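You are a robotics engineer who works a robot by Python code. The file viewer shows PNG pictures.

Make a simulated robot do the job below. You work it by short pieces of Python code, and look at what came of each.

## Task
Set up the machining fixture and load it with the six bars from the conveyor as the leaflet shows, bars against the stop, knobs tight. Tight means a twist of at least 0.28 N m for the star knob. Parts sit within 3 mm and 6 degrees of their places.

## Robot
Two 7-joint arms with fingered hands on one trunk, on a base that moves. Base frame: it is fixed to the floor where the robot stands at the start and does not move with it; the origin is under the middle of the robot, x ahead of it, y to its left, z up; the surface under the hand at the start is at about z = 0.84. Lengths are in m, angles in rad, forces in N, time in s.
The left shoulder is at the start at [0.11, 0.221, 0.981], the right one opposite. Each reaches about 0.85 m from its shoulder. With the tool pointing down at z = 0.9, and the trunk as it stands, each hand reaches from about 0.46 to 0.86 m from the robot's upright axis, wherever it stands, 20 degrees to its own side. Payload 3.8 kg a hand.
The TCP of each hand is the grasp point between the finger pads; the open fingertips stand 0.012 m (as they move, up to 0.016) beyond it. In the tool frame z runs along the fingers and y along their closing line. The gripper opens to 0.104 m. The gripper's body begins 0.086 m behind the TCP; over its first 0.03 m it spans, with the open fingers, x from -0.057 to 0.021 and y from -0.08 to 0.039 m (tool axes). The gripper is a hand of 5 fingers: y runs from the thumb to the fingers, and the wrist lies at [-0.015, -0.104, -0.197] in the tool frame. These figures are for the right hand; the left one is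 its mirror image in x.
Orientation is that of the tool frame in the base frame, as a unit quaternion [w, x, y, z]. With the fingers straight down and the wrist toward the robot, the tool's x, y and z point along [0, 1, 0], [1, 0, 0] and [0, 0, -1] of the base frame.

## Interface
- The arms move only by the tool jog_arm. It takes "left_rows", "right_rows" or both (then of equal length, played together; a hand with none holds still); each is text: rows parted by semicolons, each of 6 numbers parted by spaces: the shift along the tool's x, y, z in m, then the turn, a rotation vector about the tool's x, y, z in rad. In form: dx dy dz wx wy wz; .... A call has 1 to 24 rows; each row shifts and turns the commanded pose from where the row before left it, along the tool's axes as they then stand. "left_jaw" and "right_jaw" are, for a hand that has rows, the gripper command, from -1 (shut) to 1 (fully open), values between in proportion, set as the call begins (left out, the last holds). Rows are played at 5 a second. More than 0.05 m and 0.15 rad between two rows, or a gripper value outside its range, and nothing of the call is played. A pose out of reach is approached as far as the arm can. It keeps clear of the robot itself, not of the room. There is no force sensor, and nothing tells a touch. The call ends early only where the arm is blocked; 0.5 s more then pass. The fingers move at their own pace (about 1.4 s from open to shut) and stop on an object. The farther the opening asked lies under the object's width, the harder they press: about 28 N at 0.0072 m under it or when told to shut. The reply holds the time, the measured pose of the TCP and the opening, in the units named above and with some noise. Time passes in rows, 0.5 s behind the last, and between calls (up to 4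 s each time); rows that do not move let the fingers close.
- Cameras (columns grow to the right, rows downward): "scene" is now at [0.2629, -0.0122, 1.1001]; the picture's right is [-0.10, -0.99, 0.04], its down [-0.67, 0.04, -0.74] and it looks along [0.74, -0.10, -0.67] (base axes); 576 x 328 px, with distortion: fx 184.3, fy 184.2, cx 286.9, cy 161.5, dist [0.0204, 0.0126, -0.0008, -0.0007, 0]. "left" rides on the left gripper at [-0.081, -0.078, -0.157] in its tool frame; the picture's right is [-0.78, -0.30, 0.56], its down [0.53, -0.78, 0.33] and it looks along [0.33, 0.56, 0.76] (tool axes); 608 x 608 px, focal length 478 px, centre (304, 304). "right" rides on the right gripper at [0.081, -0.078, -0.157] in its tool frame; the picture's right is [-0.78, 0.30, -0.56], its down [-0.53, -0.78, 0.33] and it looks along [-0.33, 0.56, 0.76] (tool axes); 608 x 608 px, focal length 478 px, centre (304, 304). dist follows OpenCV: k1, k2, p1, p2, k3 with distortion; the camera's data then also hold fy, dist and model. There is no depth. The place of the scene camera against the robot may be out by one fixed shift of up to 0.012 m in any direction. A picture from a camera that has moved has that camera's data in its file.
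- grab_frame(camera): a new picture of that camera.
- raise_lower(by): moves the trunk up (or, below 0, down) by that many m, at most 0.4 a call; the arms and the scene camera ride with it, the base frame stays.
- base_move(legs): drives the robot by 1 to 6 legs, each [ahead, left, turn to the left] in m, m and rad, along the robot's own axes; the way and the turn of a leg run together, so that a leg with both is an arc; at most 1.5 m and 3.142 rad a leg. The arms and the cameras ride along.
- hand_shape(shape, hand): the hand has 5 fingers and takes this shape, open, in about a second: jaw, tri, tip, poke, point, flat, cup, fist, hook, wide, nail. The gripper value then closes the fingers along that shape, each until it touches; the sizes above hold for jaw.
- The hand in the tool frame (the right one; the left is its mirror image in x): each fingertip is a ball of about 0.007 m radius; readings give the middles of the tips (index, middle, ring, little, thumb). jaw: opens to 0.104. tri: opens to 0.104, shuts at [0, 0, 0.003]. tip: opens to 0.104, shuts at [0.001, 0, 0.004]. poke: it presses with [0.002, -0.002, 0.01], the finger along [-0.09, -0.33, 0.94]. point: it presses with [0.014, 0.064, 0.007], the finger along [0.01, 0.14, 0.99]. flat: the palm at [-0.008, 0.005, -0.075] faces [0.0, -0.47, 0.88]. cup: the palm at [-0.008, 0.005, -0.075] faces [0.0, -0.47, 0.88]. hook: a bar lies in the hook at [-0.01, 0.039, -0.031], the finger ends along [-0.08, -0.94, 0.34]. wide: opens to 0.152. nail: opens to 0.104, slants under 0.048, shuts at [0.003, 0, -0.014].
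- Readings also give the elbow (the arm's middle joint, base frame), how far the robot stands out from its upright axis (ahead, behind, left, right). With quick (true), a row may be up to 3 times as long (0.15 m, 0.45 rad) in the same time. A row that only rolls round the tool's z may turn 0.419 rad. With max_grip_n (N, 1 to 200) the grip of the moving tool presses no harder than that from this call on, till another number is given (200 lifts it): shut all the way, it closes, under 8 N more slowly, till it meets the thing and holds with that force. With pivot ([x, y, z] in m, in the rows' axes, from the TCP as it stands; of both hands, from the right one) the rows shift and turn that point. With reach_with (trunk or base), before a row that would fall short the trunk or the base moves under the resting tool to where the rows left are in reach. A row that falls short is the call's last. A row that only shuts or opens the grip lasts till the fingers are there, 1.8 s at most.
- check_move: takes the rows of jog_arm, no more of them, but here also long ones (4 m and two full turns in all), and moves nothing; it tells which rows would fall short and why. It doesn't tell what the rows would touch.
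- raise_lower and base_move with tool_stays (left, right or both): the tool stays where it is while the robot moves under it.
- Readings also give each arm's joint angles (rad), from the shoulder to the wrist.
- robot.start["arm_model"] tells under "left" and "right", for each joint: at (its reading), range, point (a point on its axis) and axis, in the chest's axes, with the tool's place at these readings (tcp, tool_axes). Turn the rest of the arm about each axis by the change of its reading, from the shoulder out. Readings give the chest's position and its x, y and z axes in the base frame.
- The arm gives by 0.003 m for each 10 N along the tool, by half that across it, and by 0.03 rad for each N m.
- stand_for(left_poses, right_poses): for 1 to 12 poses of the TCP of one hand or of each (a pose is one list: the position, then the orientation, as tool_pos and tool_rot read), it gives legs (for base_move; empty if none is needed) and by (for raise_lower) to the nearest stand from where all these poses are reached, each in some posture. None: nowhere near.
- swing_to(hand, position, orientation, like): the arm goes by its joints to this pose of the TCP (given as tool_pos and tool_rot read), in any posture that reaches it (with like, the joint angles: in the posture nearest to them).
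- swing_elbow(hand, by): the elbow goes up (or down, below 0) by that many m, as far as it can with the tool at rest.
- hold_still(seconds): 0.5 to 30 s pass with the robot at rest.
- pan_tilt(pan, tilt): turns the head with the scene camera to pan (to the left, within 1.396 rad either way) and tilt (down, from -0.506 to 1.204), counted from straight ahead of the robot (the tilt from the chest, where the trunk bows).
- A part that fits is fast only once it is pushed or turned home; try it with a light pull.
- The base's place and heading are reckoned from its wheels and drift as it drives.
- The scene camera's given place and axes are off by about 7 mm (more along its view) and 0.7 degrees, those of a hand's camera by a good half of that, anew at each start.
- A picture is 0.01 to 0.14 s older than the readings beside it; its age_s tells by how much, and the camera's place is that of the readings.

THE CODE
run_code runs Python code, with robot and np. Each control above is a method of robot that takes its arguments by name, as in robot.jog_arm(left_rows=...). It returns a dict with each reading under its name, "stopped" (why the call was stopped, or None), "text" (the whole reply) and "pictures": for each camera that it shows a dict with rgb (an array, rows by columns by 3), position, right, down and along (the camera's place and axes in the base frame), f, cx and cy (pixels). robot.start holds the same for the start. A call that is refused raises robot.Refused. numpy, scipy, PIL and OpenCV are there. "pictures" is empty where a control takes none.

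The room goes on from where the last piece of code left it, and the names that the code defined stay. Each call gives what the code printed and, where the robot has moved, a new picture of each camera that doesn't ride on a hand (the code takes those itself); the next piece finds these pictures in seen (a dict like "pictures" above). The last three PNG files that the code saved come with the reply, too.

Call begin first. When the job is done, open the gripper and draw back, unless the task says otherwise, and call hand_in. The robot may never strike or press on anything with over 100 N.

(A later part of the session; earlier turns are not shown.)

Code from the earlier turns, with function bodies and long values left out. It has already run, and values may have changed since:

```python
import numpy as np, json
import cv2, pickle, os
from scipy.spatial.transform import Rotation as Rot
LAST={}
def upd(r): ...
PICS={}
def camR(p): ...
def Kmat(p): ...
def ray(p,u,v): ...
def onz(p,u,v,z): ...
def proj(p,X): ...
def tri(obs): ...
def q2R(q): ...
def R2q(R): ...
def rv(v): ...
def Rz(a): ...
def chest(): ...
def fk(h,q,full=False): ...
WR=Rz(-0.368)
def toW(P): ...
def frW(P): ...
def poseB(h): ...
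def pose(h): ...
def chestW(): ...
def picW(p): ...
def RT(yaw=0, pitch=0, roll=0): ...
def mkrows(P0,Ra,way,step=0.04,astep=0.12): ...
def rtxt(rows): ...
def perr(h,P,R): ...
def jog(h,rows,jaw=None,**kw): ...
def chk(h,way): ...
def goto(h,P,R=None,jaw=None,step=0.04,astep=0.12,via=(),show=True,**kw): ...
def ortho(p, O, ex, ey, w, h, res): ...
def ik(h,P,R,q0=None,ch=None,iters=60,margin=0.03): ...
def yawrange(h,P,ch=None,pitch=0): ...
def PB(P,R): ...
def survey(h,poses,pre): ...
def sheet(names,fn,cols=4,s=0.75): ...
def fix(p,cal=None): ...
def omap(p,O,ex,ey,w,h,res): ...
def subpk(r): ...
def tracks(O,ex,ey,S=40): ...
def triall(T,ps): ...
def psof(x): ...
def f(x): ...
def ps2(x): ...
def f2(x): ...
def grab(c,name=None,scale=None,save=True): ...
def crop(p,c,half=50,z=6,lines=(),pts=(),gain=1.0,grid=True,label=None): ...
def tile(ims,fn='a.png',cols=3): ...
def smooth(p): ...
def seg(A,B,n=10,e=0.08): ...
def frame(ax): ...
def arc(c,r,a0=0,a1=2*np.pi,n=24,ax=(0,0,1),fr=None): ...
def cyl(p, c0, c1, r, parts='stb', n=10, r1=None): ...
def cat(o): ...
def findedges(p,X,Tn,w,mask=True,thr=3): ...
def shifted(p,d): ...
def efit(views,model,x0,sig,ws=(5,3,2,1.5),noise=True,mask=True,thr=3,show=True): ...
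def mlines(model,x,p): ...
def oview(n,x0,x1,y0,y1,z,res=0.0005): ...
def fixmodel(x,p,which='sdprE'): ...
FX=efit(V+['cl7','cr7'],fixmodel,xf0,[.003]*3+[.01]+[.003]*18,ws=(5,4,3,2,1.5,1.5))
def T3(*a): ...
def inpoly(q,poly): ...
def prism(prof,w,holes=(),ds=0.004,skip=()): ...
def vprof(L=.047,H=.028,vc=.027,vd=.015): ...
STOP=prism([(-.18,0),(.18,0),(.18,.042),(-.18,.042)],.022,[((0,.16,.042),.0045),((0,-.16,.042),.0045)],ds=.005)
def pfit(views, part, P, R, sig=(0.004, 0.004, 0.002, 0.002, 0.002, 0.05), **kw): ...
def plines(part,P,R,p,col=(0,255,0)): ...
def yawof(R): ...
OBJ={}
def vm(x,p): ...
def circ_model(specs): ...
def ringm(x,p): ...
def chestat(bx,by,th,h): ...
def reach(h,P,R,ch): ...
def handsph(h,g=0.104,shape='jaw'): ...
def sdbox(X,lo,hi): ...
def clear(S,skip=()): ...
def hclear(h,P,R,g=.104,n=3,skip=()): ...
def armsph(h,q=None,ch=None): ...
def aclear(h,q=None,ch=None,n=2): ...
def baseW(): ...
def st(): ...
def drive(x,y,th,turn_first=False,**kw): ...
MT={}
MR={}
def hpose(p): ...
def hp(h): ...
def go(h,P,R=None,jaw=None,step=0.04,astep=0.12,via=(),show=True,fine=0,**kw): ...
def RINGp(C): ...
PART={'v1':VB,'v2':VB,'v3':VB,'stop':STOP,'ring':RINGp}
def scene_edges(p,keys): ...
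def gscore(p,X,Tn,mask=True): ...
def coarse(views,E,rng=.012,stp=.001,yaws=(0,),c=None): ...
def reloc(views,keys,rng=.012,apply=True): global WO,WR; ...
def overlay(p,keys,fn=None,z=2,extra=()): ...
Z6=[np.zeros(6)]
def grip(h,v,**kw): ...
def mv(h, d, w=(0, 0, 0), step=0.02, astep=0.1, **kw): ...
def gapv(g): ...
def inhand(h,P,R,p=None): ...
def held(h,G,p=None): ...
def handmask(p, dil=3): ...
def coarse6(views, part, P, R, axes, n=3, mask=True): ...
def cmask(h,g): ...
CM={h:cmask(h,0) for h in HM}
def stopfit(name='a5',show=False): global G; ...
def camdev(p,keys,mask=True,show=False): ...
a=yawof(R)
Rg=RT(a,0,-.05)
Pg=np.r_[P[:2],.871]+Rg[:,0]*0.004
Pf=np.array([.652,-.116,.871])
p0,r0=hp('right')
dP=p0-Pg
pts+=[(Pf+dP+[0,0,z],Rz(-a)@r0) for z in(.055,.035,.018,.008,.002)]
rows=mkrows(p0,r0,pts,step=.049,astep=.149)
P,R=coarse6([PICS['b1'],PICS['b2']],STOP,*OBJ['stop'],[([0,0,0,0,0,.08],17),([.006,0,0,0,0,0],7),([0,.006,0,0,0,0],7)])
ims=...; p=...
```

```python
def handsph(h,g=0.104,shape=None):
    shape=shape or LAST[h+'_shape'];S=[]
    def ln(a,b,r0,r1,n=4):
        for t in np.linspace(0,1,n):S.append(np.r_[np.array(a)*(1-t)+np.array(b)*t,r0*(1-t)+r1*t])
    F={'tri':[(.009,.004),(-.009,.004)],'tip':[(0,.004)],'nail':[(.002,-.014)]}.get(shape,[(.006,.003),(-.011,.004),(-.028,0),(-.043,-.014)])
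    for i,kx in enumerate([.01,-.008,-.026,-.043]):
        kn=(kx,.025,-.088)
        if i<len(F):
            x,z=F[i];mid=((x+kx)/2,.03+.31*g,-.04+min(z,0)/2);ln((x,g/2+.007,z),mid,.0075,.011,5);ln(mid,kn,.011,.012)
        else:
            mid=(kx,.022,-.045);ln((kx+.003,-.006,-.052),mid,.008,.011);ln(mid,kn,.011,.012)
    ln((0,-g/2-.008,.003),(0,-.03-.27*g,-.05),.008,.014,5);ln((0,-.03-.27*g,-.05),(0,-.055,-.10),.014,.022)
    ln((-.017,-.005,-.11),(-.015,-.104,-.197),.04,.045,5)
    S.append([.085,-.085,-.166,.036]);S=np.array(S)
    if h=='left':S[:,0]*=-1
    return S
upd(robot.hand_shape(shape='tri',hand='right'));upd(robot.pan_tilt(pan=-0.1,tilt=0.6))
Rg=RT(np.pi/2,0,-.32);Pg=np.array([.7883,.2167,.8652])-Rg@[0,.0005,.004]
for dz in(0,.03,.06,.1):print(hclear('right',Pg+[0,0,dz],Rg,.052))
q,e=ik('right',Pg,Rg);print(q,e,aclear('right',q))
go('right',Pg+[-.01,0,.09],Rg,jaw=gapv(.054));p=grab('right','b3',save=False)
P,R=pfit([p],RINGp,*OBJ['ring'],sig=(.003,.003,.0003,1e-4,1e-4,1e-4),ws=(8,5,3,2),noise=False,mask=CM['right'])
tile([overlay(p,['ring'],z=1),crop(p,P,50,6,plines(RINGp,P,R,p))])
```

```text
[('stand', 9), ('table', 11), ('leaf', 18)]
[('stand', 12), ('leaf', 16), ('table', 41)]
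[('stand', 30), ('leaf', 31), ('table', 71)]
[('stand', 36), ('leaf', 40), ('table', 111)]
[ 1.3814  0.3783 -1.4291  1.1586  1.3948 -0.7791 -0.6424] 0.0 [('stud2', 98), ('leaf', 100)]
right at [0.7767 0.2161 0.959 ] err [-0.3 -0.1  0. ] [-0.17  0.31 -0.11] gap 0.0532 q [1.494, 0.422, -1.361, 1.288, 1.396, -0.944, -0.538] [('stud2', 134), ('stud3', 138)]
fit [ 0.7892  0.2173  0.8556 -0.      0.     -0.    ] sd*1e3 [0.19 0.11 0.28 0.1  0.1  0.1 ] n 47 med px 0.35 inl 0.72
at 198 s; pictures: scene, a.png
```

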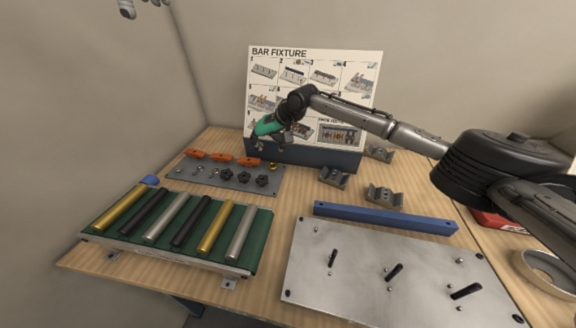

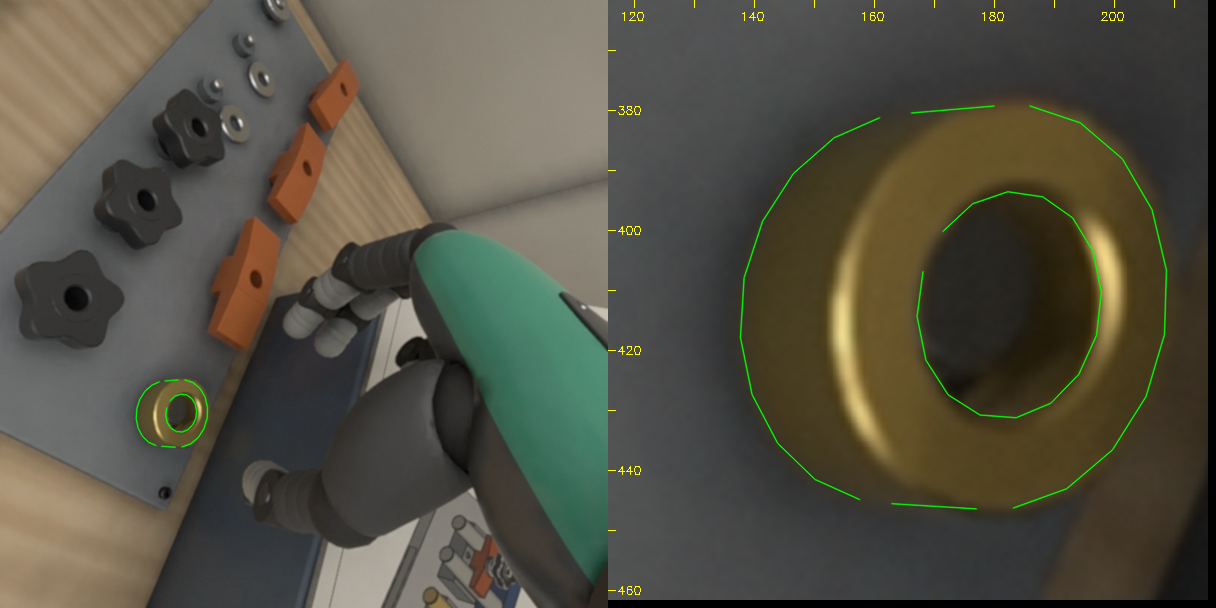

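```python
OBJ['ring']=(P,np.eye(3));Pg=np.r_[P[:2],.8652]-Rg@[0,.0005,.004]
go('right',Pg+[0,0,.03],Rg,jaw=gapv(.046),step=.025)
p=grab('right','b4',save=False)
P,R=pfit([p],RINGp,*OBJ['ring'],sig=(.003,.003,.0003,1e-4,1e-4,1e-4),ws=(8,5,3,2),noise=False,mask=CM['right'])
Pg=np.r_[P[:2],.8652]-Rg@[0,.0005,.004]
go('right',Pg,Rg,step=.012);p=grab('right','b5',save=False)
P,R=pfit([p],RINGp,P,R,sig=(.003,.003,.0003,1e-4,1e-4,1e-4),ws=(8,5,3,2),noise=False,mask=CM['right']);print(inhand('right',P+[0,0,.0096],R,p)[0],LAST['right_fingertips'])
tile([p['rgb'],crop(p,P,100,3,plines(RINGp,P,R,p))])
```

```text
right at [0.787  0.2166 0.8994] err [-0.9 -0.2  0.4] [ 0.06 -0.12 -0.  ] gap 0.0463 q [1.415, 0.391, -1.398, 1.196, 1.388, -0.834, -0.614] [('stud2', 109), ('leaf', 115)]
fit [ 0.7869  0.2172  0.8558 -0.      0.      0.    ] sd*1e3 [0.22 0.14 0.27 0.1  0.1  0.1 ] n 40 med px 0.53 inl 0.53
right at [0.7857 0.2174 0.8688] err [ 0.   0.7 -0.2] [ 0.01 -0.1  -0.12] gap 0.0462 q [1.365, 0.375, -1.405, 1.162, 1.368, -0.787, -0.637] [('stud2', 95), ('leaf', 100)]
fit [ 0.7864  0.2182  0.8558 -0.      0.      0.    ] sd*1e3 [0.26 0.21 0.28 0.1  0.1  0.1 ] n 29 med px 0.31 inl 0.79
[0.0004 0.0008 0.0034] [[0.0079, 0.0295, 0.004], [-0.0094, 0.0298, 0.0023], [-0.0246, -0.0072, -0.0552], [-0.0365, -0.008, -0.0616], [0.0, -0.0312, 0.0024]]
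at 200 s; pictures: scene, a.png
```

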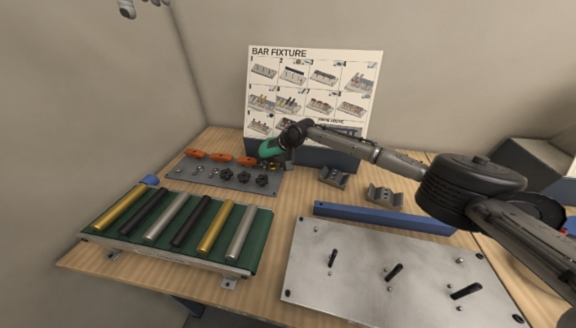

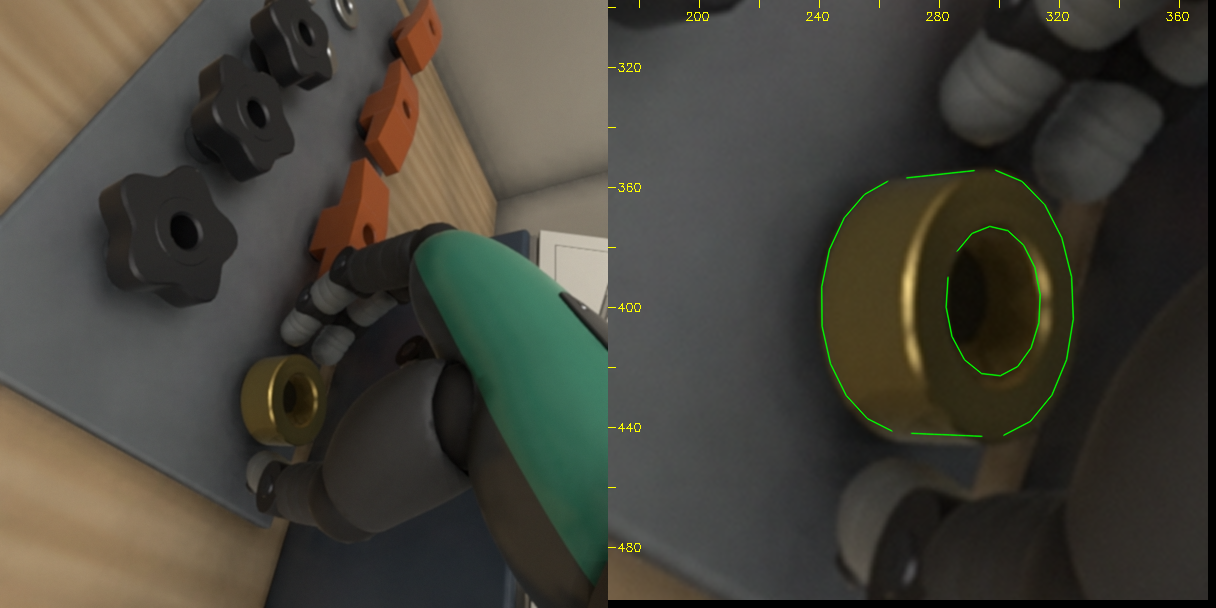

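```python
def RINGp(C):
    p={'position':C};return cyl(p,[0,0,0.0003],[0,0,.0157],.018,'stb',10,r1=.0178)+[arc([0,0,.0157],.0101,n=16)]
PART['ring']=RINGp
grip('right',-1,max_grip_n=12);G=inhand('right',P,np.eye(3))
mv('right',[0,0,.024],step=.008);mv('right',[-.03,0,.04]);p=grab('right','b6',save=False)
P,R=held('right',G,p);P,R=pfit([p],RINGp,P,R,sig=(.002,.002,.002,.1,.1,1e-3),ws=(8,5,3,2),noise=False,mask=CM['right']);print(LAST['right_finger_gap'],R[:,2],inhand('right',P,R,p)[0]-G[0])
tile([p['rgb'],crop(p,P,75,4,plines(RINGp,P,R,p),gain=1.5)])
```

```text
gap 0.0299 [[0.0081, 0.0215, 0.0043], [-0.0099, 0.0213, 0.0042], [-0.0252, -0.007, -0.0581], [-0.0362, -0.0081, -0.064], [-0.0004, -0.0233, 0.0027]]
fit [ 0.7586  0.218   0.9175 -0.0511 -0.109  -0.    ] sd*1e3 [ 0.54  0.54  0.64 20.78 14.49  1.  ] n 29 med px 0.27 inl 0.76
0.0284 [-0.1104  0.0487  0.9927] [-0.0007  0.0005  0.0028]
at 204 s; pictures: scene, a.png
```

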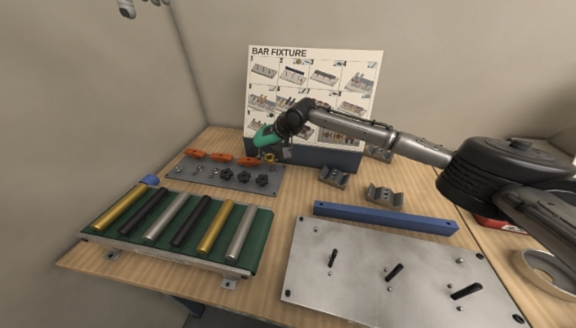

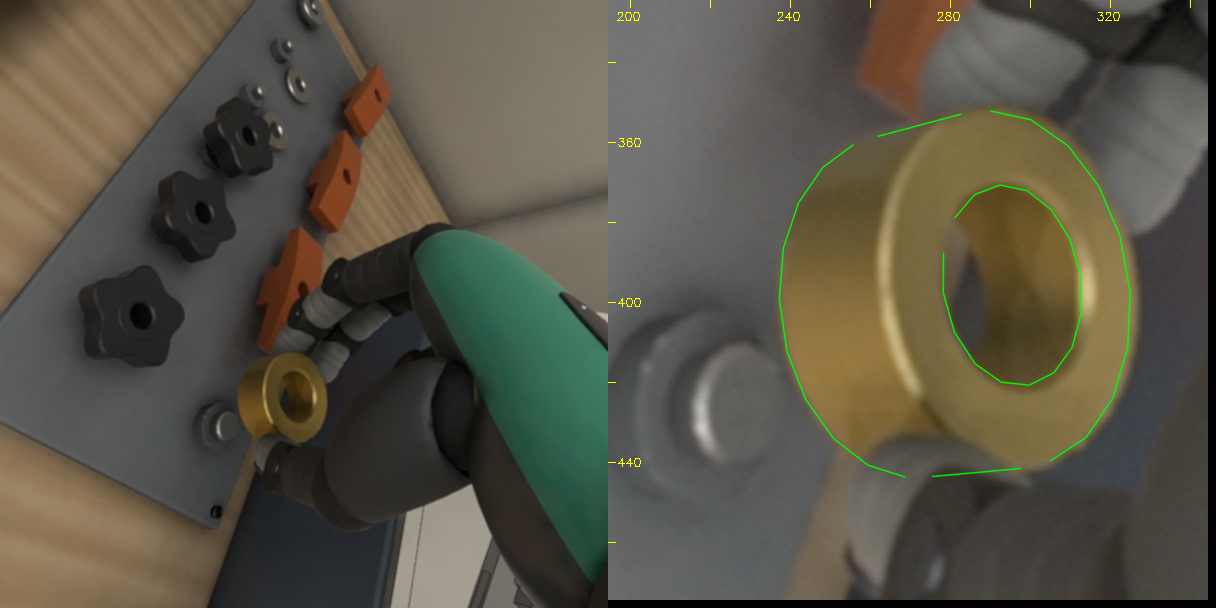

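```python
G=inhand('right',P,R,p)
go('right',[.68,.15,1.03],Rg);go('right',[.66,-.12,1.05],RT(1.2,0,-.3))
drive(.03,-.10,0);upd(robot.raise_lower(by=0.03));st()
```

```text
right at [0.6804 0.1484 1.0316] err [ 0.4 -1.6  1.6] [-0.05  0.08  0.4 ] gap 0.0284 q [1.573, 0.759, -1.316, 1.871, 1.384, -1.073, -0.253] [('stud3', 157), ('stud2', 198)]
right at [ 0.6604 -0.1212  1.0508] err [ 0.4 -1.2  0.8] [ 0.41 -0.11 -0.25] gap 0.0274 q [1.499, 1.665, -1.178, 2.285, 1.641, -1.018, -0.34] [('stud3', 242), ('plate', 268)]
left [0.5573 0.0519 1.339 ] z [ 0.0993  0.0066 -0.995 ] gap 0.1038 q [1.758, 0.475, -0.695, 1.531, 0.913, -2.011, 0.651] elb [0.3267 0.2357 1.2612] [('conv', 287), ('lwall', 307)] [('leaf', 385), ('stud1', 386)]
right [ 0.4451 -0.3975  1.0802] z [ 0.2298 -0.1849 -0.9555] gap 0.0278 q [0.963, 1.665, -0.696, 2.257, 1.655, -0.976, -0.344] elb [ 0.0594 -0.6154  1.2318] [('stud3', 375), ('plate', 383)] [('stud3', 185), ('plate', 205)]
base [ 0.0258 -0.0987 -0.014 ] chest [ 0.0202 -0.1012  1.2128] pitch 0.081 trunk [-0.284, 0.172] out [0.602, 0.382, 0.417, 0.583] t 211.3
at 211 s; pictures: scene
```

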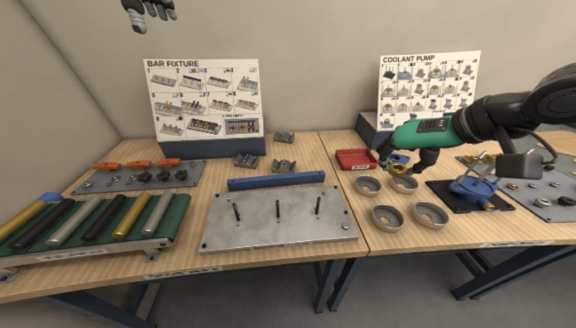

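```python
def viewpose(h,T,yaw,pitch,dist,px=None,roll=0):
    R=RT(np.radians(yaw),np.radians(pitch),np.radians(roll));px=px or ((420,180) if h=='left' else (188,180))
    d=MR[h]@[(px[0]-304)/478,(px[1]-304)/478,1];d/=np.linalg.norm(d)
    return np.array(T)-dist*(R@d)-R@MT[h],R
def F(a,b,c=0): return FX[:3]+Rz(FX[3])@[a,b,c]
PIN=F(FX[14],FX[15]);print(PIN)
def want(G,P,R):
    A=R@G[1].T;return P-A@G[0],A
def level(h,G,yaw):
    # hand orientation that makes the held part's z axis vertical, near the given hand orientation
    z=yaw@G[1][:,2];w=np.cross(z,[0,0,1]);return rv(w/np.linalg.norm(w)*np.arcsin(np.linalg.norm(w)))@yaw
Rr=level('right',G,RT(1.1,0,-.32));go('right',PIN+[0,0,.07]-Rr@G[0],Rr)
Pl,Rl=viewpose('left',PIN,-80,10,.43);print(Pl,hclear('left',Pl,Rl),chk('left',[(np.array([.5,.05,1.15]),RT(-.6,.1)),(Pl,Rl)]))
go('left',Pl,Rl,via=[(np.array([.5,.05,1.15]),RT(-.6,.1))])
grab('left','l',save=False);grab('right','r',save=False);reloc(['l','r'],['fix'])
tile([overlay(n,['fix','stop'],z=1) for n in'lr'])
```

```text
[ 0.4421 -0.3126  0.8636]
right at [ 0.441  -0.3128  0.9471] err [ 0.2  1.  -1.4] [ 0.03 -0.08  0.04] gap 0.0278 q [0.761, 1.419, -0.88, 2.231, 1.433, -0.771, -0.435] [('plate', 240), ('stud3', 241)]
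[ 0.4795 -0.076   0.9975] [('stud1', 44), ('stud2', 58), ('plate', 113)] every row is in reach
left fingertips at the last pose, as now bent (base frame): [[0.355, -0.277, 1.005], [0.372, -0.281, 1.004], [0.389, -0.285, 1.008], [0.404, -0.281, 1.026], [0.383, -0.164, 0.985]]
left at [ 0.4767 -0.0767  0.9979] err [-2.8 -0.7  0.4] [ 0.06  0.05 -0.06] gap 0.1038 q [0.953, 0.719, -0.841, 1.892, 1.508, -1.178, -0.485] [('conv', 152), ('table', 186)]
fit [-0.0031 -0.0043 -0.     -0.0052] sd*1e3 [0.38 0.38 0.31 0.75] n 428 med px 0.23 inl 0.85
at 216 s; pictures: scene, a.png
```

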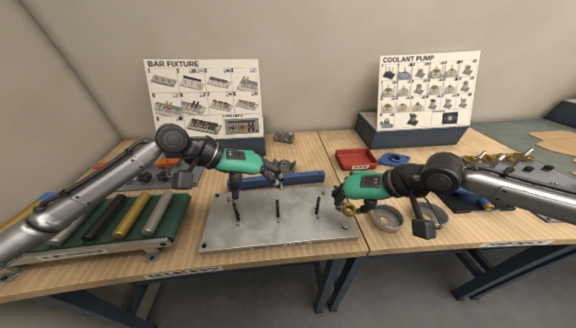

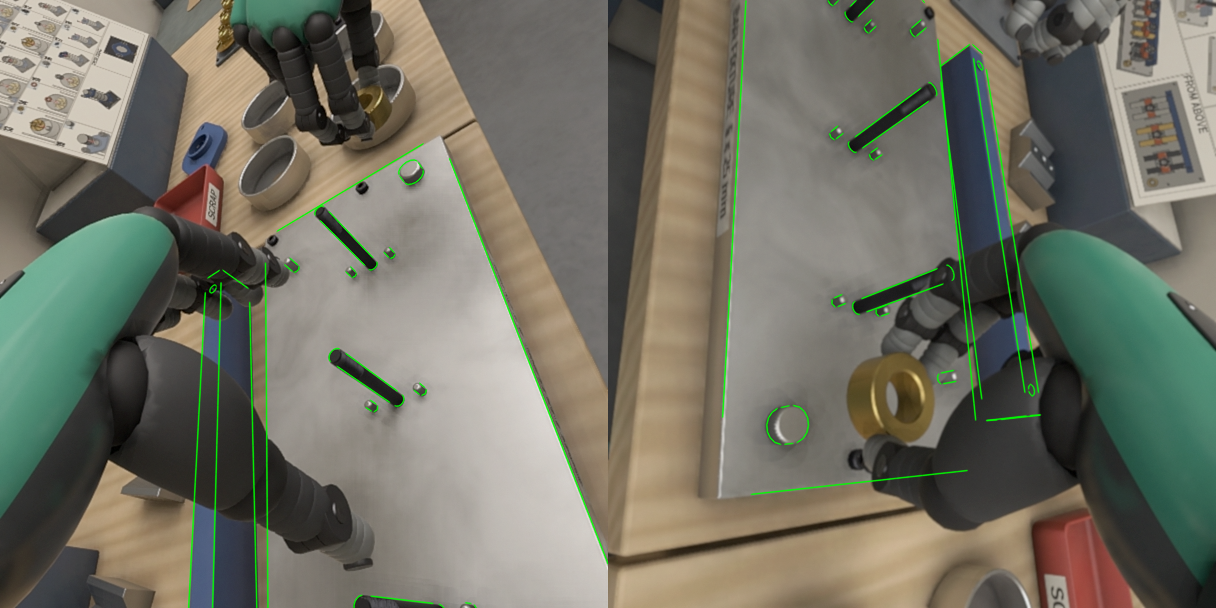

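```python
PALM=np.zeros((608,608),np.uint8);cv2.fillPoly(PALM,[np.array([[608,290],[520,235],[450,210],[410,225],[395,260],[420,330],[400,350],[350,385],[315,430],[305,480],[315,525],[360,552],[410,520],[490,475],[575,608],[608,608]])],255)
def occ(p,hands=('left','right')):
    m=np.zeros(p['rgb'].shape[:2],np.uint8);S_=p['state']
    for h in hands:
        if h==p['cam']: P,R=hpose(p);m|=PALM if h=='right' else PALM[:,::-1]
        else: P,R=toW(S_[h+'_tool_pos']),WR.T@q2R(S_[h+'_tool_rot'])
        tips=np.array(S_[h+'_fingertips']);sg_=1 if h=='right' else -1;L=[]
        for t,kx in zip(tips[:4],[.01,-.008,-.026,-.043]):
            kn=np.array([kx*sg_,.025,-.088]);mid=np.array([(t[0]+kn[0])/2,.026+.62*max(t[1],0),-.042]) if t[2]>-.035 else np.array([kn[0],.022,-.045])
            d1=t*.55+mid*.45+[0,.005,0];L+=[(t,d1,.0078,.0095),(d1,mid,.0095,.012),(mid,kn,.012,.013)]
        t=tips[4];mid=np.array([0,-.026+.55*t[1],-.045]);d1=t*.6+mid*.4+[0,-.006,0];L+=[(t,d1,.009,.012),(d1,mid,.012,.015)]
        if h!=p['cam']:L+=[(mid,np.array([0,-.055,-.1]),.015,.022),(np.array([-.017*sg_,-.005,-.11]),np.array([-.015*sg_,-.104,-.197]),.045,.05),(np.array([.085*sg_,-.085,-.166]),)*2+(.036,.036)]
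        for a,b,r0,r1 in L:
            for s_ in np.linspace(0,1,8):
                X=R@(a*(1-s_)+b*s_)+P;d=(X-p['position'])@p['along']
                if d>.03:
                    u=proj(p,X)[0]
                    if np.abs(u).max()<3000:cv2.circle(m,(int(u[0]),int(u[1])),int((r0*(1-s_)+r1*s_)*p['f']/d+1),255,-1)
    return m
_fe=findedges
def findedges(p,X,Tn,w,mask=True,thr=3):
    if mask is True and 'occ' in p: mask=p['occ']
    return _fe(p,X,Tn,w,mask,thr)
def silmask(p,part,P,R,dil=2):
    X=cat(part(R.T@(p['position']-P)))[0]@R.T+P;m=np.zeros(p['rgb'].shape[:2],np.uint8)
    if ((X-p['position'])@p['along']).min()<.02:return m
    cv2.fillConvexPoly(m,cv2.convexHull(np.clip(proj(p,X),-3000,3000).astype(np.int32)),255);return cv2.dilate(m,np.ones((2*dil+1,)*2))
def snap(h,name=None,keys=('fix',),hide=(),show=True,sig=(.0015,.003)):
    p=grab(h,name or h[0],save=False);p['occ']=occ(p);smooth(p)
    if keys:
        m=p['occ'].copy()
        for part,P,R in hide:m|=silmask(p,part,P,R,5)
        X,Tn=scene_edges(p,keys);ok=((X-p['position'])@p['along']>.04);X,Tn=X[ok],Tn[ok];C=p['position'].copy()
        def model(x,p_):R=rv(x[3:]);return [((X-C-x[:3])@R+C,Tn@R)]
        x=efit([p],model,np.zeros(6),[sig[0]]*3+[sig[1]]*3,noise=False,ws=(7,4,2.5,1.5),mask=m,show=False)
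        p['raw_hp']=hpose(p);p.update(shifted(p,x))
        if show:print(' snap',h,np.round(x*1e3,1),'n',len(efit.r),'med %.2f'%np.median(np.abs(efit.r)) if len(efit.r) else '')
    return p
def showm(p,m=None):
    im=p['rgb'].copy();cs,_=cv2.findContours(p['occ'] if m is None else m,cv2.RETR_LIST,cv2.CHAIN_APPROX_NONE);cv2.drawContours(im,cs,-1,(255,0,0),1);return im
def ringmeas():
    global G
    hd=[(RINGp,*held('right',G))];r=snap('right',hide=hd);l=snap('left',hide=hd);P,R=held('right',G,r)
    P,R=pfit([r,l],RINGp,P,R,sig=(.002,.002,.002,.1,.1,1e-3),ws=(7,4,2.5,1.5),noise=False);G=inhand('right',P,R,r)
    print('ring-pin mm',(P-PIN)*1e3,'axis',R[:,2],'gap',LAST['right_finger_gap']);return r,l,P,R
go('right',PIN+[0,0,.025]-Rr@G[0],Rr,step=.015)
r,l,P,R=ringmeas()
tile([showm(r),showm(l),crop(r,P,75,4,plines(RINGp,P,R,r),gain=1.5),crop(l,P,50,6,plines(RINGp,P,R,l),gain=1.5)],cols=2)
```

```text
right at [ 0.441  -0.3165  0.905 ] err [ 0.1 -2.6  1.5] [ 0.06  0.   -0.18] gap 0.0259 q [0.682, 1.415, -0.93, 2.196, 1.365, -0.67, -0.459] [('plate', 200), ('table', 208)]
 snap right [-0.3 -0.4  0.5  0.3  3.2  3.4] n 128 med 0.21
 snap left [-0.2  0.5 -0.3 -3.  -0.2  0.6] n 212 med 0.19
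fit [ 0.4388 -0.3156  0.8922  0.0304 -0.0183 -0.    ] sd*1e3 [ 0.14  0.14  0.16 10.    9.02  1.  ] n 47 med px 0.20 inl 0.77
ring-pin mm [-3.3526 -2.9679 28.5031] axis [-0.015  -0.0318  0.9994] gap 0.0259
at 217 s; pictures: scene, a.png
```

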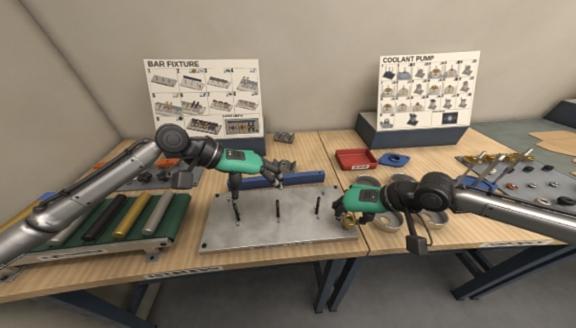

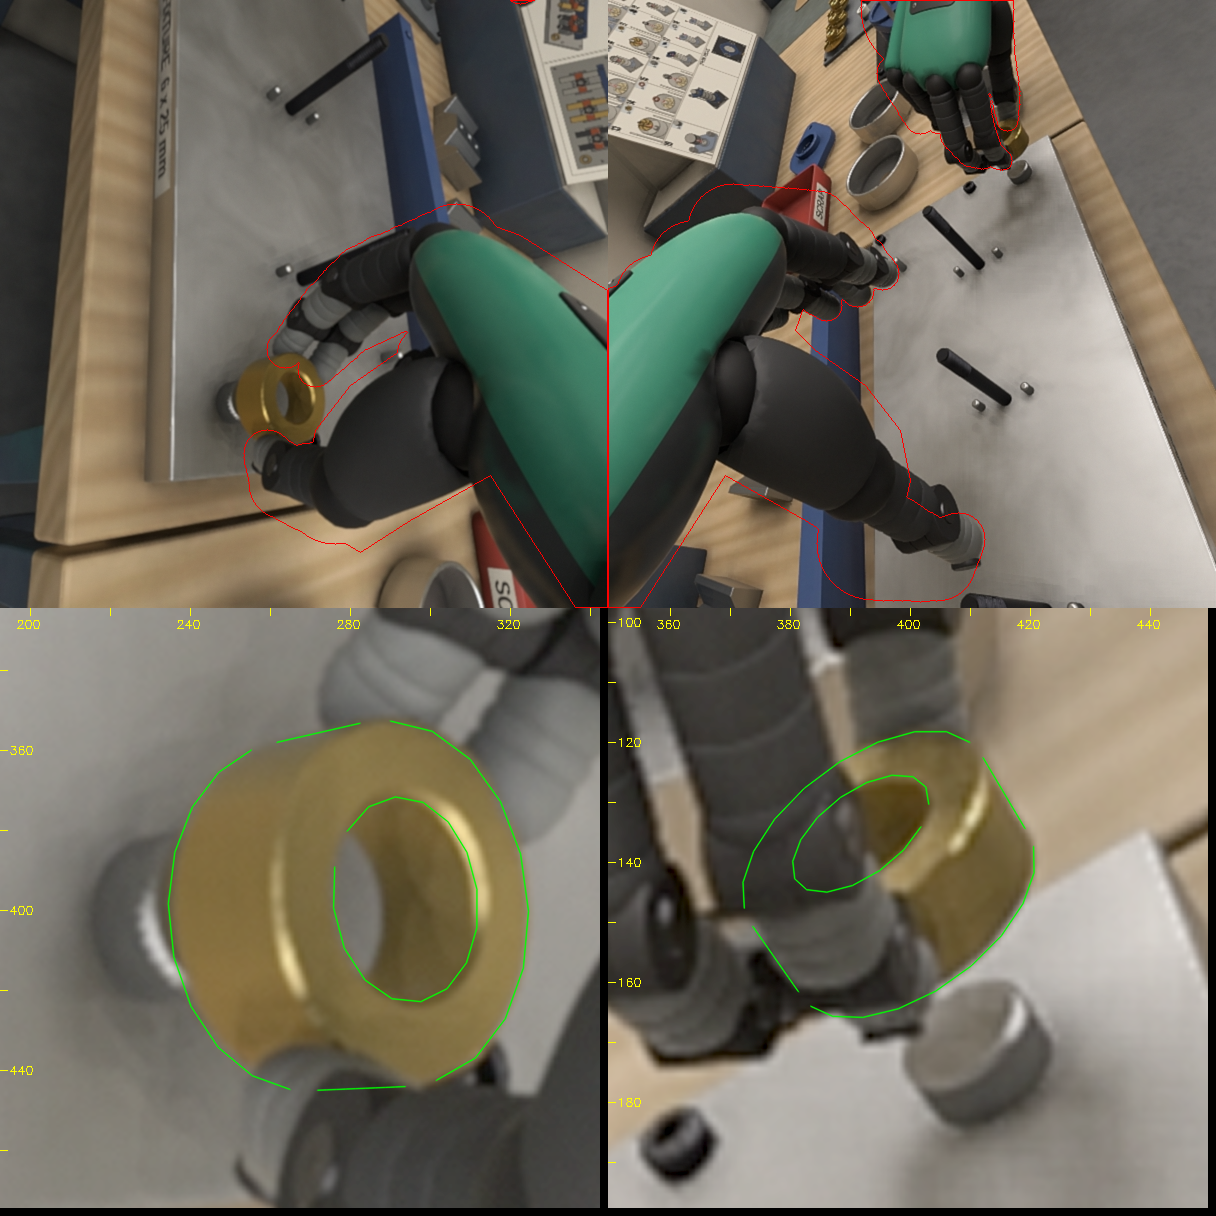

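```python
mv('right',PIN+[0,0,.014]-P);r,l,P,R=ringmeas()
for i in range(3):
    e=(PIN-P)*[1,1,0]
    if np.linalg.norm(e)<.0005:break
    mv('right',e);r,l,P,R=ringmeas()
print(LAST['right_fingertips'])
tile([crop(r,P,75,4,plines(RINGp,P,R,r),gain=1.5),crop(l,P,50,6,plines(RINGp,P,R,l),gain=1.5)],cols=2)
```

```text
snap right [ 0.5 -0.3  0.5  0.6  4.7  0.7] n 111 med 0.19
 snap left [-0.2  0.5 -0.4 -2.7 -0.4  0.2] n 187 med 0.17
fit [ 0.442  -0.3119  0.8766  0.0005  0.0016  0.    ] sd*1e3 [ 0.15  0.21  0.19 14.07  9.67  1.  ] n 41 med px 0.37 inl 0.78
ring-pin mm [-0.0794  0.776  12.9262] axis [-0.0142 -0.0313  0.9994] gap 0.0259
 snap right [ 0.6 -0.8  1.4  1.8  3.3 -0.4] n 110 med 0.22
 snap left [-0.2  0.6 -0.3 -2.9 -0.4  0.2] n 187 med 0.15
fit [ 0.4416 -0.3134  0.8773 -0.0161 -0.0034 -0.    ] sd*1e3 [ 0.15  0.22  0.17 14.7   9.28  1.  ] n 45 med px 0.29 inl 0.73
ring-pin mm [-0.4725 -0.7337 13.625 ] axis [-0.017  -0.0156  0.9997] gap 0.0259
 snap right [-0.1 -0.2  0.4  1.   3.   0.8] n 107 med 0.18
 snap left [-0.3  0.5 -0.4 -2.7 -0.7  0.2] n 186 med 0.15
fit [ 0.4421 -0.312   0.8775  0.0119  0.0049  0.    ] sd*1e3 [ 0.14  0.21  0.17 13.16  9.26  1.  ] n 41 med px 0.25 inl 0.78
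ring-pin mm [-0.028   0.6572 13.8658] axis [-0.0126 -0.0284  0.9995] gap 0.0259
 snap right [-0.2 -0.3  0.8  0.8  4.   0.5] n 113 med 0.20
 snap left [-0.2  0.6 -0.3 -2.8 -0.3  0.3] n 188 med 0.14
fit [ 0.4422 -0.3122  0.8776 -0.0053 -0.0059 -0.    ] sd*1e3 [ 0.14  0.21  0.16 13.6   8.4   1.  ] n 44 med px 0.35 inl 0.77
ring-pin mm [ 0.1074  0.479  13.9929] axis [-0.0176 -0.0231  0.9996] gap 0.0259
[[0.0089, 0.0196, 0.004], [-0.0077, 0.019, 0.0032], [-0.0252, -0.0052, -0.0657], [-0.0361, -0.0056, -0.0707], [0.0008, -0.0235, 0.0033]]
at 219 s; pictures: scene, a.png
```

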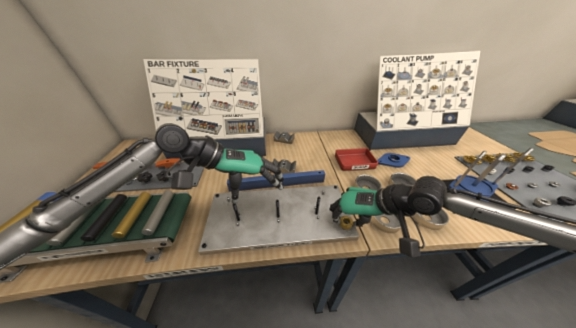

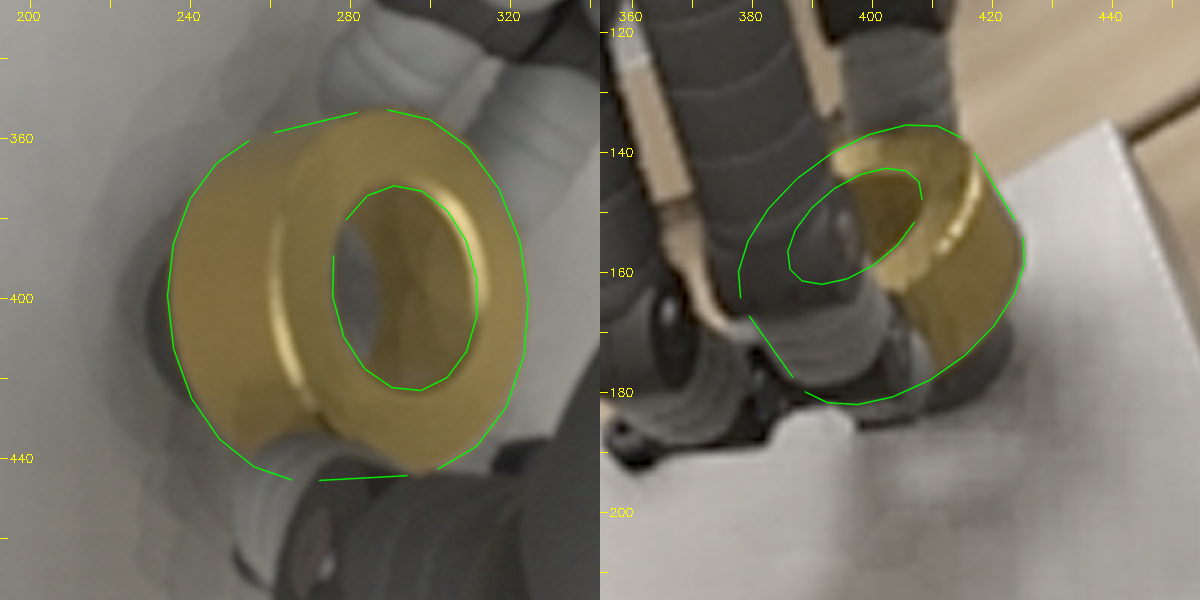

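```python
mv('right',[0,-.0002,-.006],step=.003);r,l,P,R=ringmeas()
mv('right',[0,0,-.005],step=.003);r,l,P,R=ringmeas();print(hpose(r)[0])
tile([crop(r,P,75,4,plines(RINGp,P,R,r),gain=1.5),crop(l,P,50,6,plines(RINGp,P,R,l),gain=1.5)],cols=2)
```

```text
snap right [ 0.4 -0.1  0.2 -0.9  4.2  1.3] n 108 med 0.15
 snap left [-0.1  0.5 -0.3 -2.8 -0.3  0.2] n 187 med 0.16
fit [ 0.4426 -0.3126  0.8721  0.0095  0.017   0.    ] sd*1e3 [ 0.14  0.14  0.17 11.2   9.27  1.  ] n 44 med px 0.21 inl 0.89
ring-pin mm [0.4845 0.0811 8.4989] axis [-0.001  -0.0331  0.9995] gap 0.0259
 snap right [ 0.  -0.   0.3  2.3  2.1 -0.5] n 104 med 0.19
 snap left [-0.2  0.5 -0.4 -2.7 -0.7  0.2] n 186 med 0.16
fit [ 0.4422 -0.3133  0.8669 -0.0368 -0.0122 -0.    ] sd*1e3 [ 0.14  0.19  0.17 12.76  9.82  1.  ] n 44 med px 0.21 inl 0.75
ring-pin mm [ 0.0805 -0.6424  3.2943] axis [-0.0131  0.0042  0.9999] gap 0.0276
[ 0.444  -0.3133  0.8792]
at 221 s; pictures: scene, a.png
```

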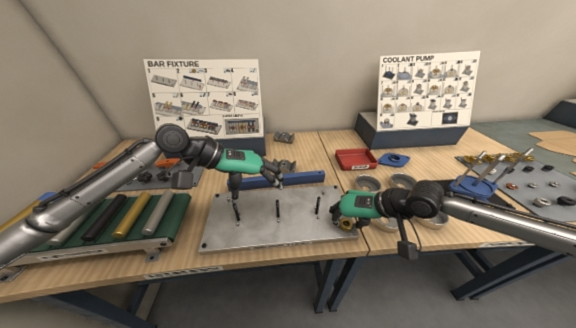

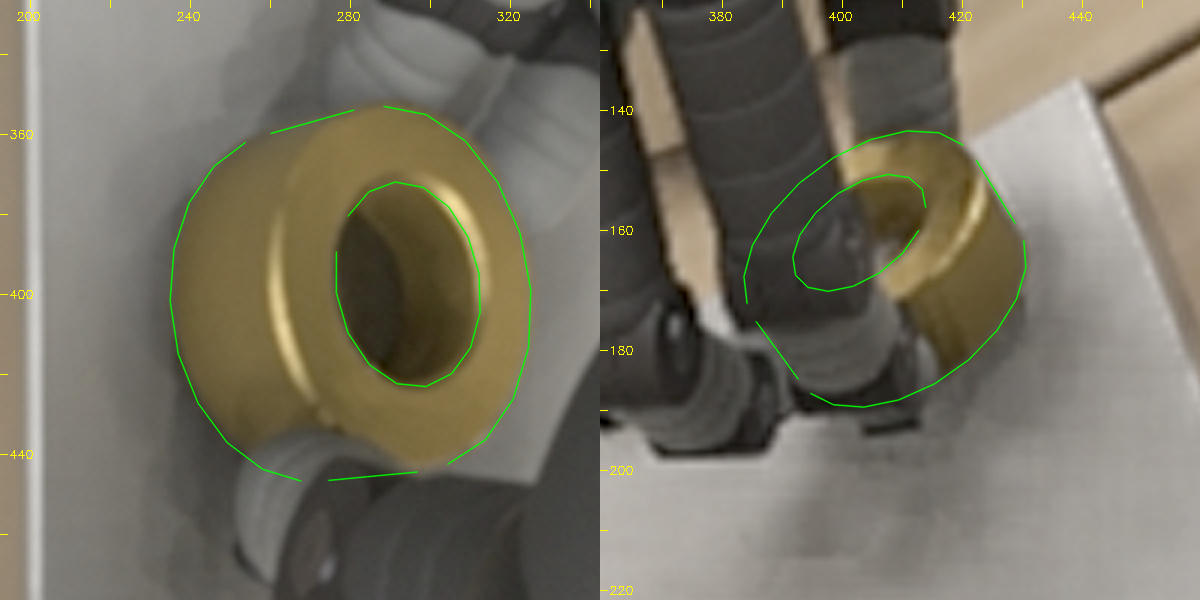

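```python
mv('right',[0,0,-.004],step=.002);r,l,P,R=ringmeas()
grip('right',gapv(.052));mv('right',[0,0,.04],step=.015)
OBJ['ring']=(PIN.copy(),np.eye(3));hd=[(RINGp,*OBJ['ring'])];r=snap('right',hide=hd,keys=['fix_sdpE']);l=snap('left',hide=hd,keys=['fix_sdpE'])
P,R=pfit([r,l],RINGp,PIN,np.eye(3),sig=(.002,.002,.002,.1,.1,1e-3),ws=(7,4,2.5,1.5),noise=False);print((P-PIN)*1e3,R[:,2])
tile([crop(r,P,75,4,plines(RINGp,P,R,r),gain=1.5),crop(l,P,50,6,plines(RINGp,P,R,l),gain=1.5)],cols=2)
```

```text
snap right [ 0.8 -0.2  1.   1.2  2.6 -0.7] n 98 med 0.17
 snap left [-0.2  0.5 -0.4 -2.7 -0.4  0.2] n 186 med 0.16
fit [ 0.4423 -0.3135  0.8636 -0.0121  0.0033 -0.    ] sd*1e3 [ 0.14  0.18  0.18 12.87  9.36  1.  ] n 49 med px 0.25 inl 0.71
ring-pin mm [ 0.1898 -0.8457 -0.0328] axis [-0.0095  0.0176  0.9998] gap 0.0279
gap 0.0521 [[0.0086, 0.0332, 0.0037], [-0.0083, 0.0324, 0.0034], [-0.0245, -0.0073, -0.057], [-0.0371, -0.0079, -0.0608], [0.0005, -0.0339, 0.0038]]
 snap right [ 0.3  0.8  0.4  0.6  2.2 -0.9] n 126 med 0.18
 snap left [-0.5  0.9 -0.1 -1.   0.  -1.6] n 188 med 0.16
fit [ 0.4422 -0.3127  0.8632 -0.0032 -0.0119  0.    ] sd*1e3 [0.11 0.09 0.11 7.76 8.19 1.  ] n 105 med px 0.23 inl 0.82
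[ 0.0349 -0.0426 -0.4071] [-0.0119  0.0032  0.9999]
at 224 s; pictures: scene, a.png
```

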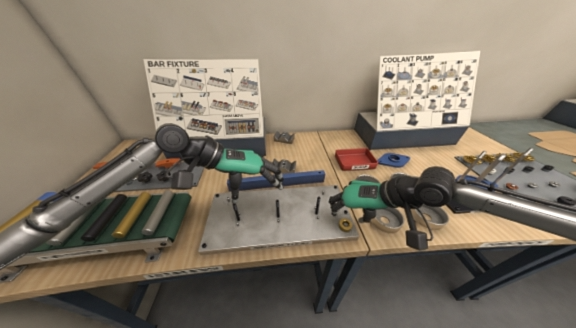

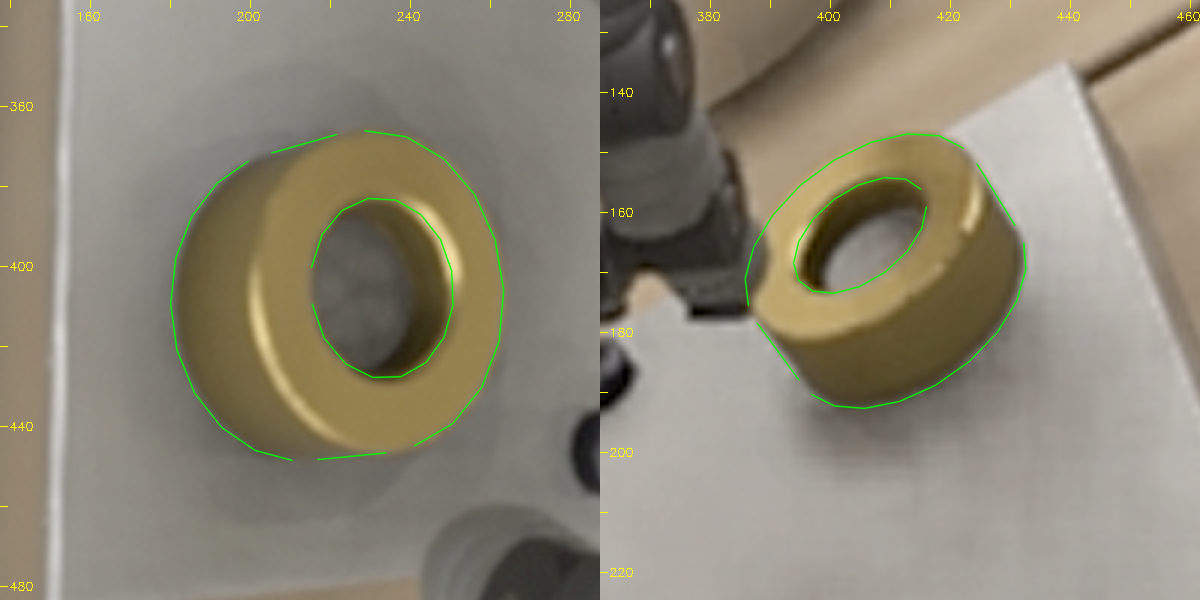

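```python
def go2(TL,TR,jl=None,jr=None,step=.03,astep=.1,show=True,**kw):
    cur={h:hp(h) for h in('left','right')};T={'left':TL,'right':TR}
    n=max(len(mkrows(*cur[h],[T[h]],step,astep)) for h in T);rows={}
    for h in T:
        P,R=cur[h];w=Rot.from_matrix(T[h][1]@R.T).as_rotvec()
        rows[h]=mkrows(P,R,[(P+(T[h][0]-P)*t,rv(w*t)@R) for t in np.arange(1,n+1)/n],1,1)
    for i in range(0,n,24):
        a={h+'_rows':rtxt(rows[h][i:i+24]) for h in T}
        if jl is not None:a['left_jaw']=jl
        if jr is not None:a['right_jaw']=jr
        r=upd(robot.jog_arm(**a,**kw))
        if r.get('stopped'):break
    if show:
        for h in T:
            p,r0=hp(h);print(h,p,'err',np.round((p-T[h][0])*1e3,1),np.round(np.degrees(Rot.from_matrix(r0@T[h][1].T).as_rotvec()),2),LAST[h+'_finger_gap'],aclear(h))
def mv2(dl,dr,step=.02,**kw):
    a,A=hp('left');b,B=hp('right');go2((a+np.array(dl),A),(b+np.array(dr),B),step=step,show=False,**kw)
mv('right',[0,0,.08],step=.04)
go('left',[.55,.05,1.03],RT(-.3));upd(robot.hand_shape(shape='tri',hand='left'))
P,R=OBJ['stop'];a=yawof(R)
def endgrip(P,R,dz=0):
    Rh=R@RT(0);return (P+R@[0,.164,.030]+[0,0,dz],Rh),(P+R@[0,-.164,.030]+[0,0,dz],Rh)
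go('right',[.55,-.30,1.02],RT(.3))
go2(*endgrip(P,Rz(a),.06),jl=gapv(.046),jr=gapv(.046))
hd=[(STOP,P,R)];r=snap('right',keys=['fix_pE','v2','v3'],hide=hd);l=snap('left',keys=['fix_pE','v1'],hide=hd)
OBJ['stop']=pfit([r,l],STOP,P,R,noise=False,ws=(7,4,2.5,1.5));print(yawof(OBJ['stop'][1]))
tile([overlay(n,['fix','stop','v1','v2'],z=1) for n in'lr'])
```

```text
left at [0.5496 0.0492 1.0305] err [-0.4 -0.8  0.5] [-0.37  0.24  0.11] gap 0.1038 q [1.052, 0.845, -0.817, 1.972, 0.939, -1.428, 0.593] [('conv', 182), ('lwall', 215)]
right at [ 0.5514 -0.302   1.0201] err [ 1.4 -2.   0.1] [ 0.1   0.09 -0.05] gap 0.0519 q [1.052, 0.995, -0.848, 1.953, 1.044, -1.299, 0.497] [('table', 252), ('stud3', 255)]
left [0.6465 0.0392 0.9333] err [ 3.4  2.6 -1.3] [ 0.08  0.28 -0.36] 0.0441 [('conv', 132), ('stud1', 154)]
right [ 0.657  -0.2902  0.9345] err [-0.2  0.9 -0.1] [-0.26 -0.    0.28] 0.046 [('stud3', 164), ('table', 193)]
 snap right [-0.4  0.1 -0.8 -1.9  1.4 -1.8] n 357 med 0.25
 snap left [-0.7 -0.8  0.4 -1.4  0.4 -2.1] n 284 med 0.26
fit [ 0.6511 -0.1269  0.8424  0.0011  0.0025 -0.0001] sd*1e3 [0.07 0.09 0.16 1.68 1.44 0.6 ] n 117 med px 0.31 inl 0.82
0.04287171738678724
at 232 s; pictures: scene, a.png
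```

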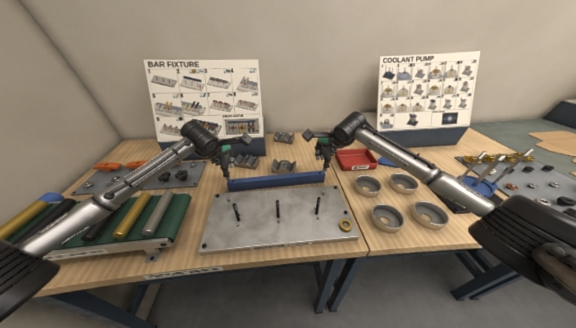

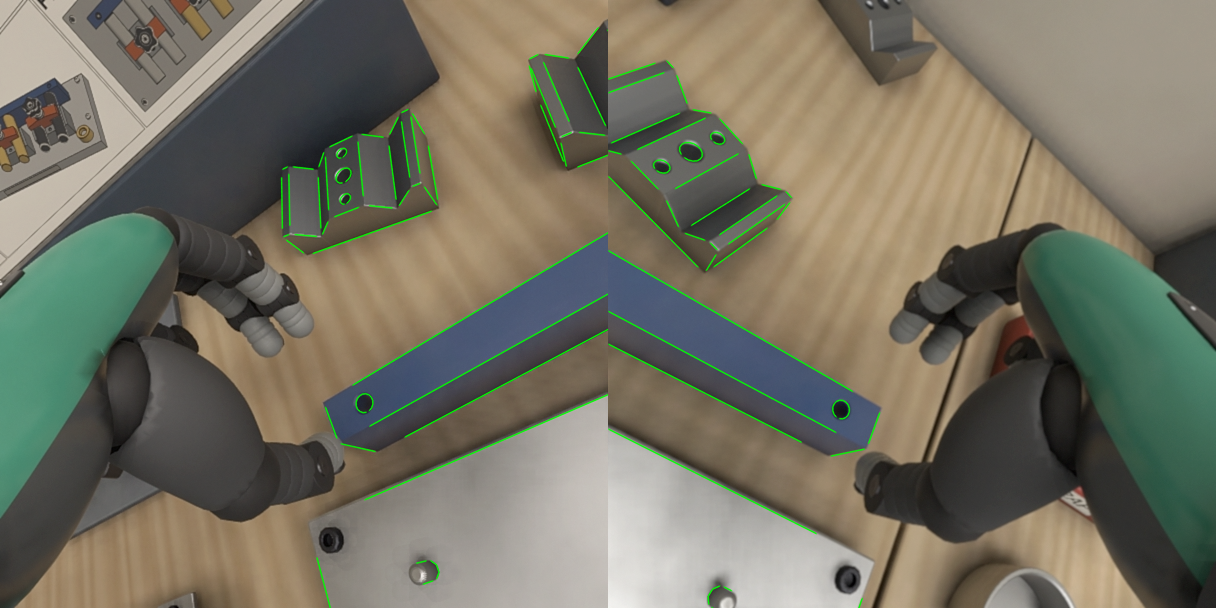

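```python
P=np.r_[OBJ['stop'][0][:2],.8438];R=Rz(a)
go2(*endgrip(P,R,.025),jl=gapv(.040),jr=gapv(.040),step=.02)
go2(*endgrip(P,R,.002),step=.012)
upd(robot.jog_arm(left_rows=rtxt(Z6),right_rows=rtxt(Z6),left_jaw=-1,right_jaw=-1,max_grip_n=22));print(LAST['left_finger_gap'],LAST['right_finger_gap'])
GS={h:inhand(h,P,R) for h in('left','right')}
mv2([0,0,.06],[0,0,.06],step=.015)
def stopmeas(keys=('fix_sdpE',),show=True):
    hs=[held(h,GS[h]) for h in GS];eL=hs[0][0]+hs[0][1]@[0,.16,0];eR=hs[1][0]+hs[1][1]@[0,-.16,0]
    y=(eL-eR)/np.linalg.norm(eL-eR);z=hs[0][1][:,2]+hs[1][1][:,2];x=np.cross(y,z);x/=np.linalg.norm(x);R=np.c_[x,y,np.cross(x,y)];P=(eL+eR)/2
    hd=[(STOP,P,R)];r=snap('right',keys=keys,hide=hd,show=show);l=snap('left',keys=keys,hide=hd,show=show)
    P,R=pfit([r,l],STOP,P,R,sig=(.003,.003,.003,.02,.05,.02),noise=False,ws=(8,5,2.5,1.5),show=show);OBJ['stop']=(P,R)
    GS['left']=inhand('left',P,R,l);GS['right']=inhand('right',P,R,r)
    eL=P+R@[0,.16,0]-F(FX[10],.16);eR=P+R@[0,-.16,0]-F(FX[10],-.16)
    print('holes-dowels mm L',eL*1e3,'R',eR*1e3,'up',R[:,2]);return eL,eR
stopmeas(('fix_sdpE','v1','v2'))
tile([overlay(n,['fix','stop','v1','v2'],z=1) for n in'lr'])
```

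```text
left [0.6421 0.0363 0.9005] err [-2.  -0.7  1.7] [ 0.03 -0.39  0.19] 0.0399 [('stud1', 121), ('conv', 128)]
right [ 0.6578 -0.2923  0.8984] err [-0.3 -1.5 -0.4] [ 0.18 -0.22 -0.3 ] 0.0412 [('stud3', 134), ('plate', 184)]
left [0.6442 0.0376 0.8754] err [ 0.2  0.7 -0.4] [0.1  0.18 0.11] 0.0399 [('stud1', 100), ('conv', 113)]
right [ 0.6574 -0.2898  0.8748] err [-0.7  1.  -1. ] [0.21 0.37 0.21] 0.0412 [('stud3', 115), ('plate', 166)]
0.0163 0.0197
 snap right [ 0.2  0.1 -0.5 -2.3  0.3 -2.4] n 181 med 0.36
 snap left [ 0.1 -0.2  0.5 -1.7  2.2 -0.3] n 356 med 0.26
fit [ 0.6502 -0.1276  0.9038  0.0033  0.0282  0.0085] sd*1e3 [0.11 0.2  0.3  2.58 1.73 1.23] n 77 med px 0.09 inl 0.91
holes-dowels mm L [71.9129 -7.7005 41.7259] R [85.6803 -7.4165 38.5704] up [ 0.0305 -0.0086  0.9995]
at 239 s; pictures: scene, a.png
```

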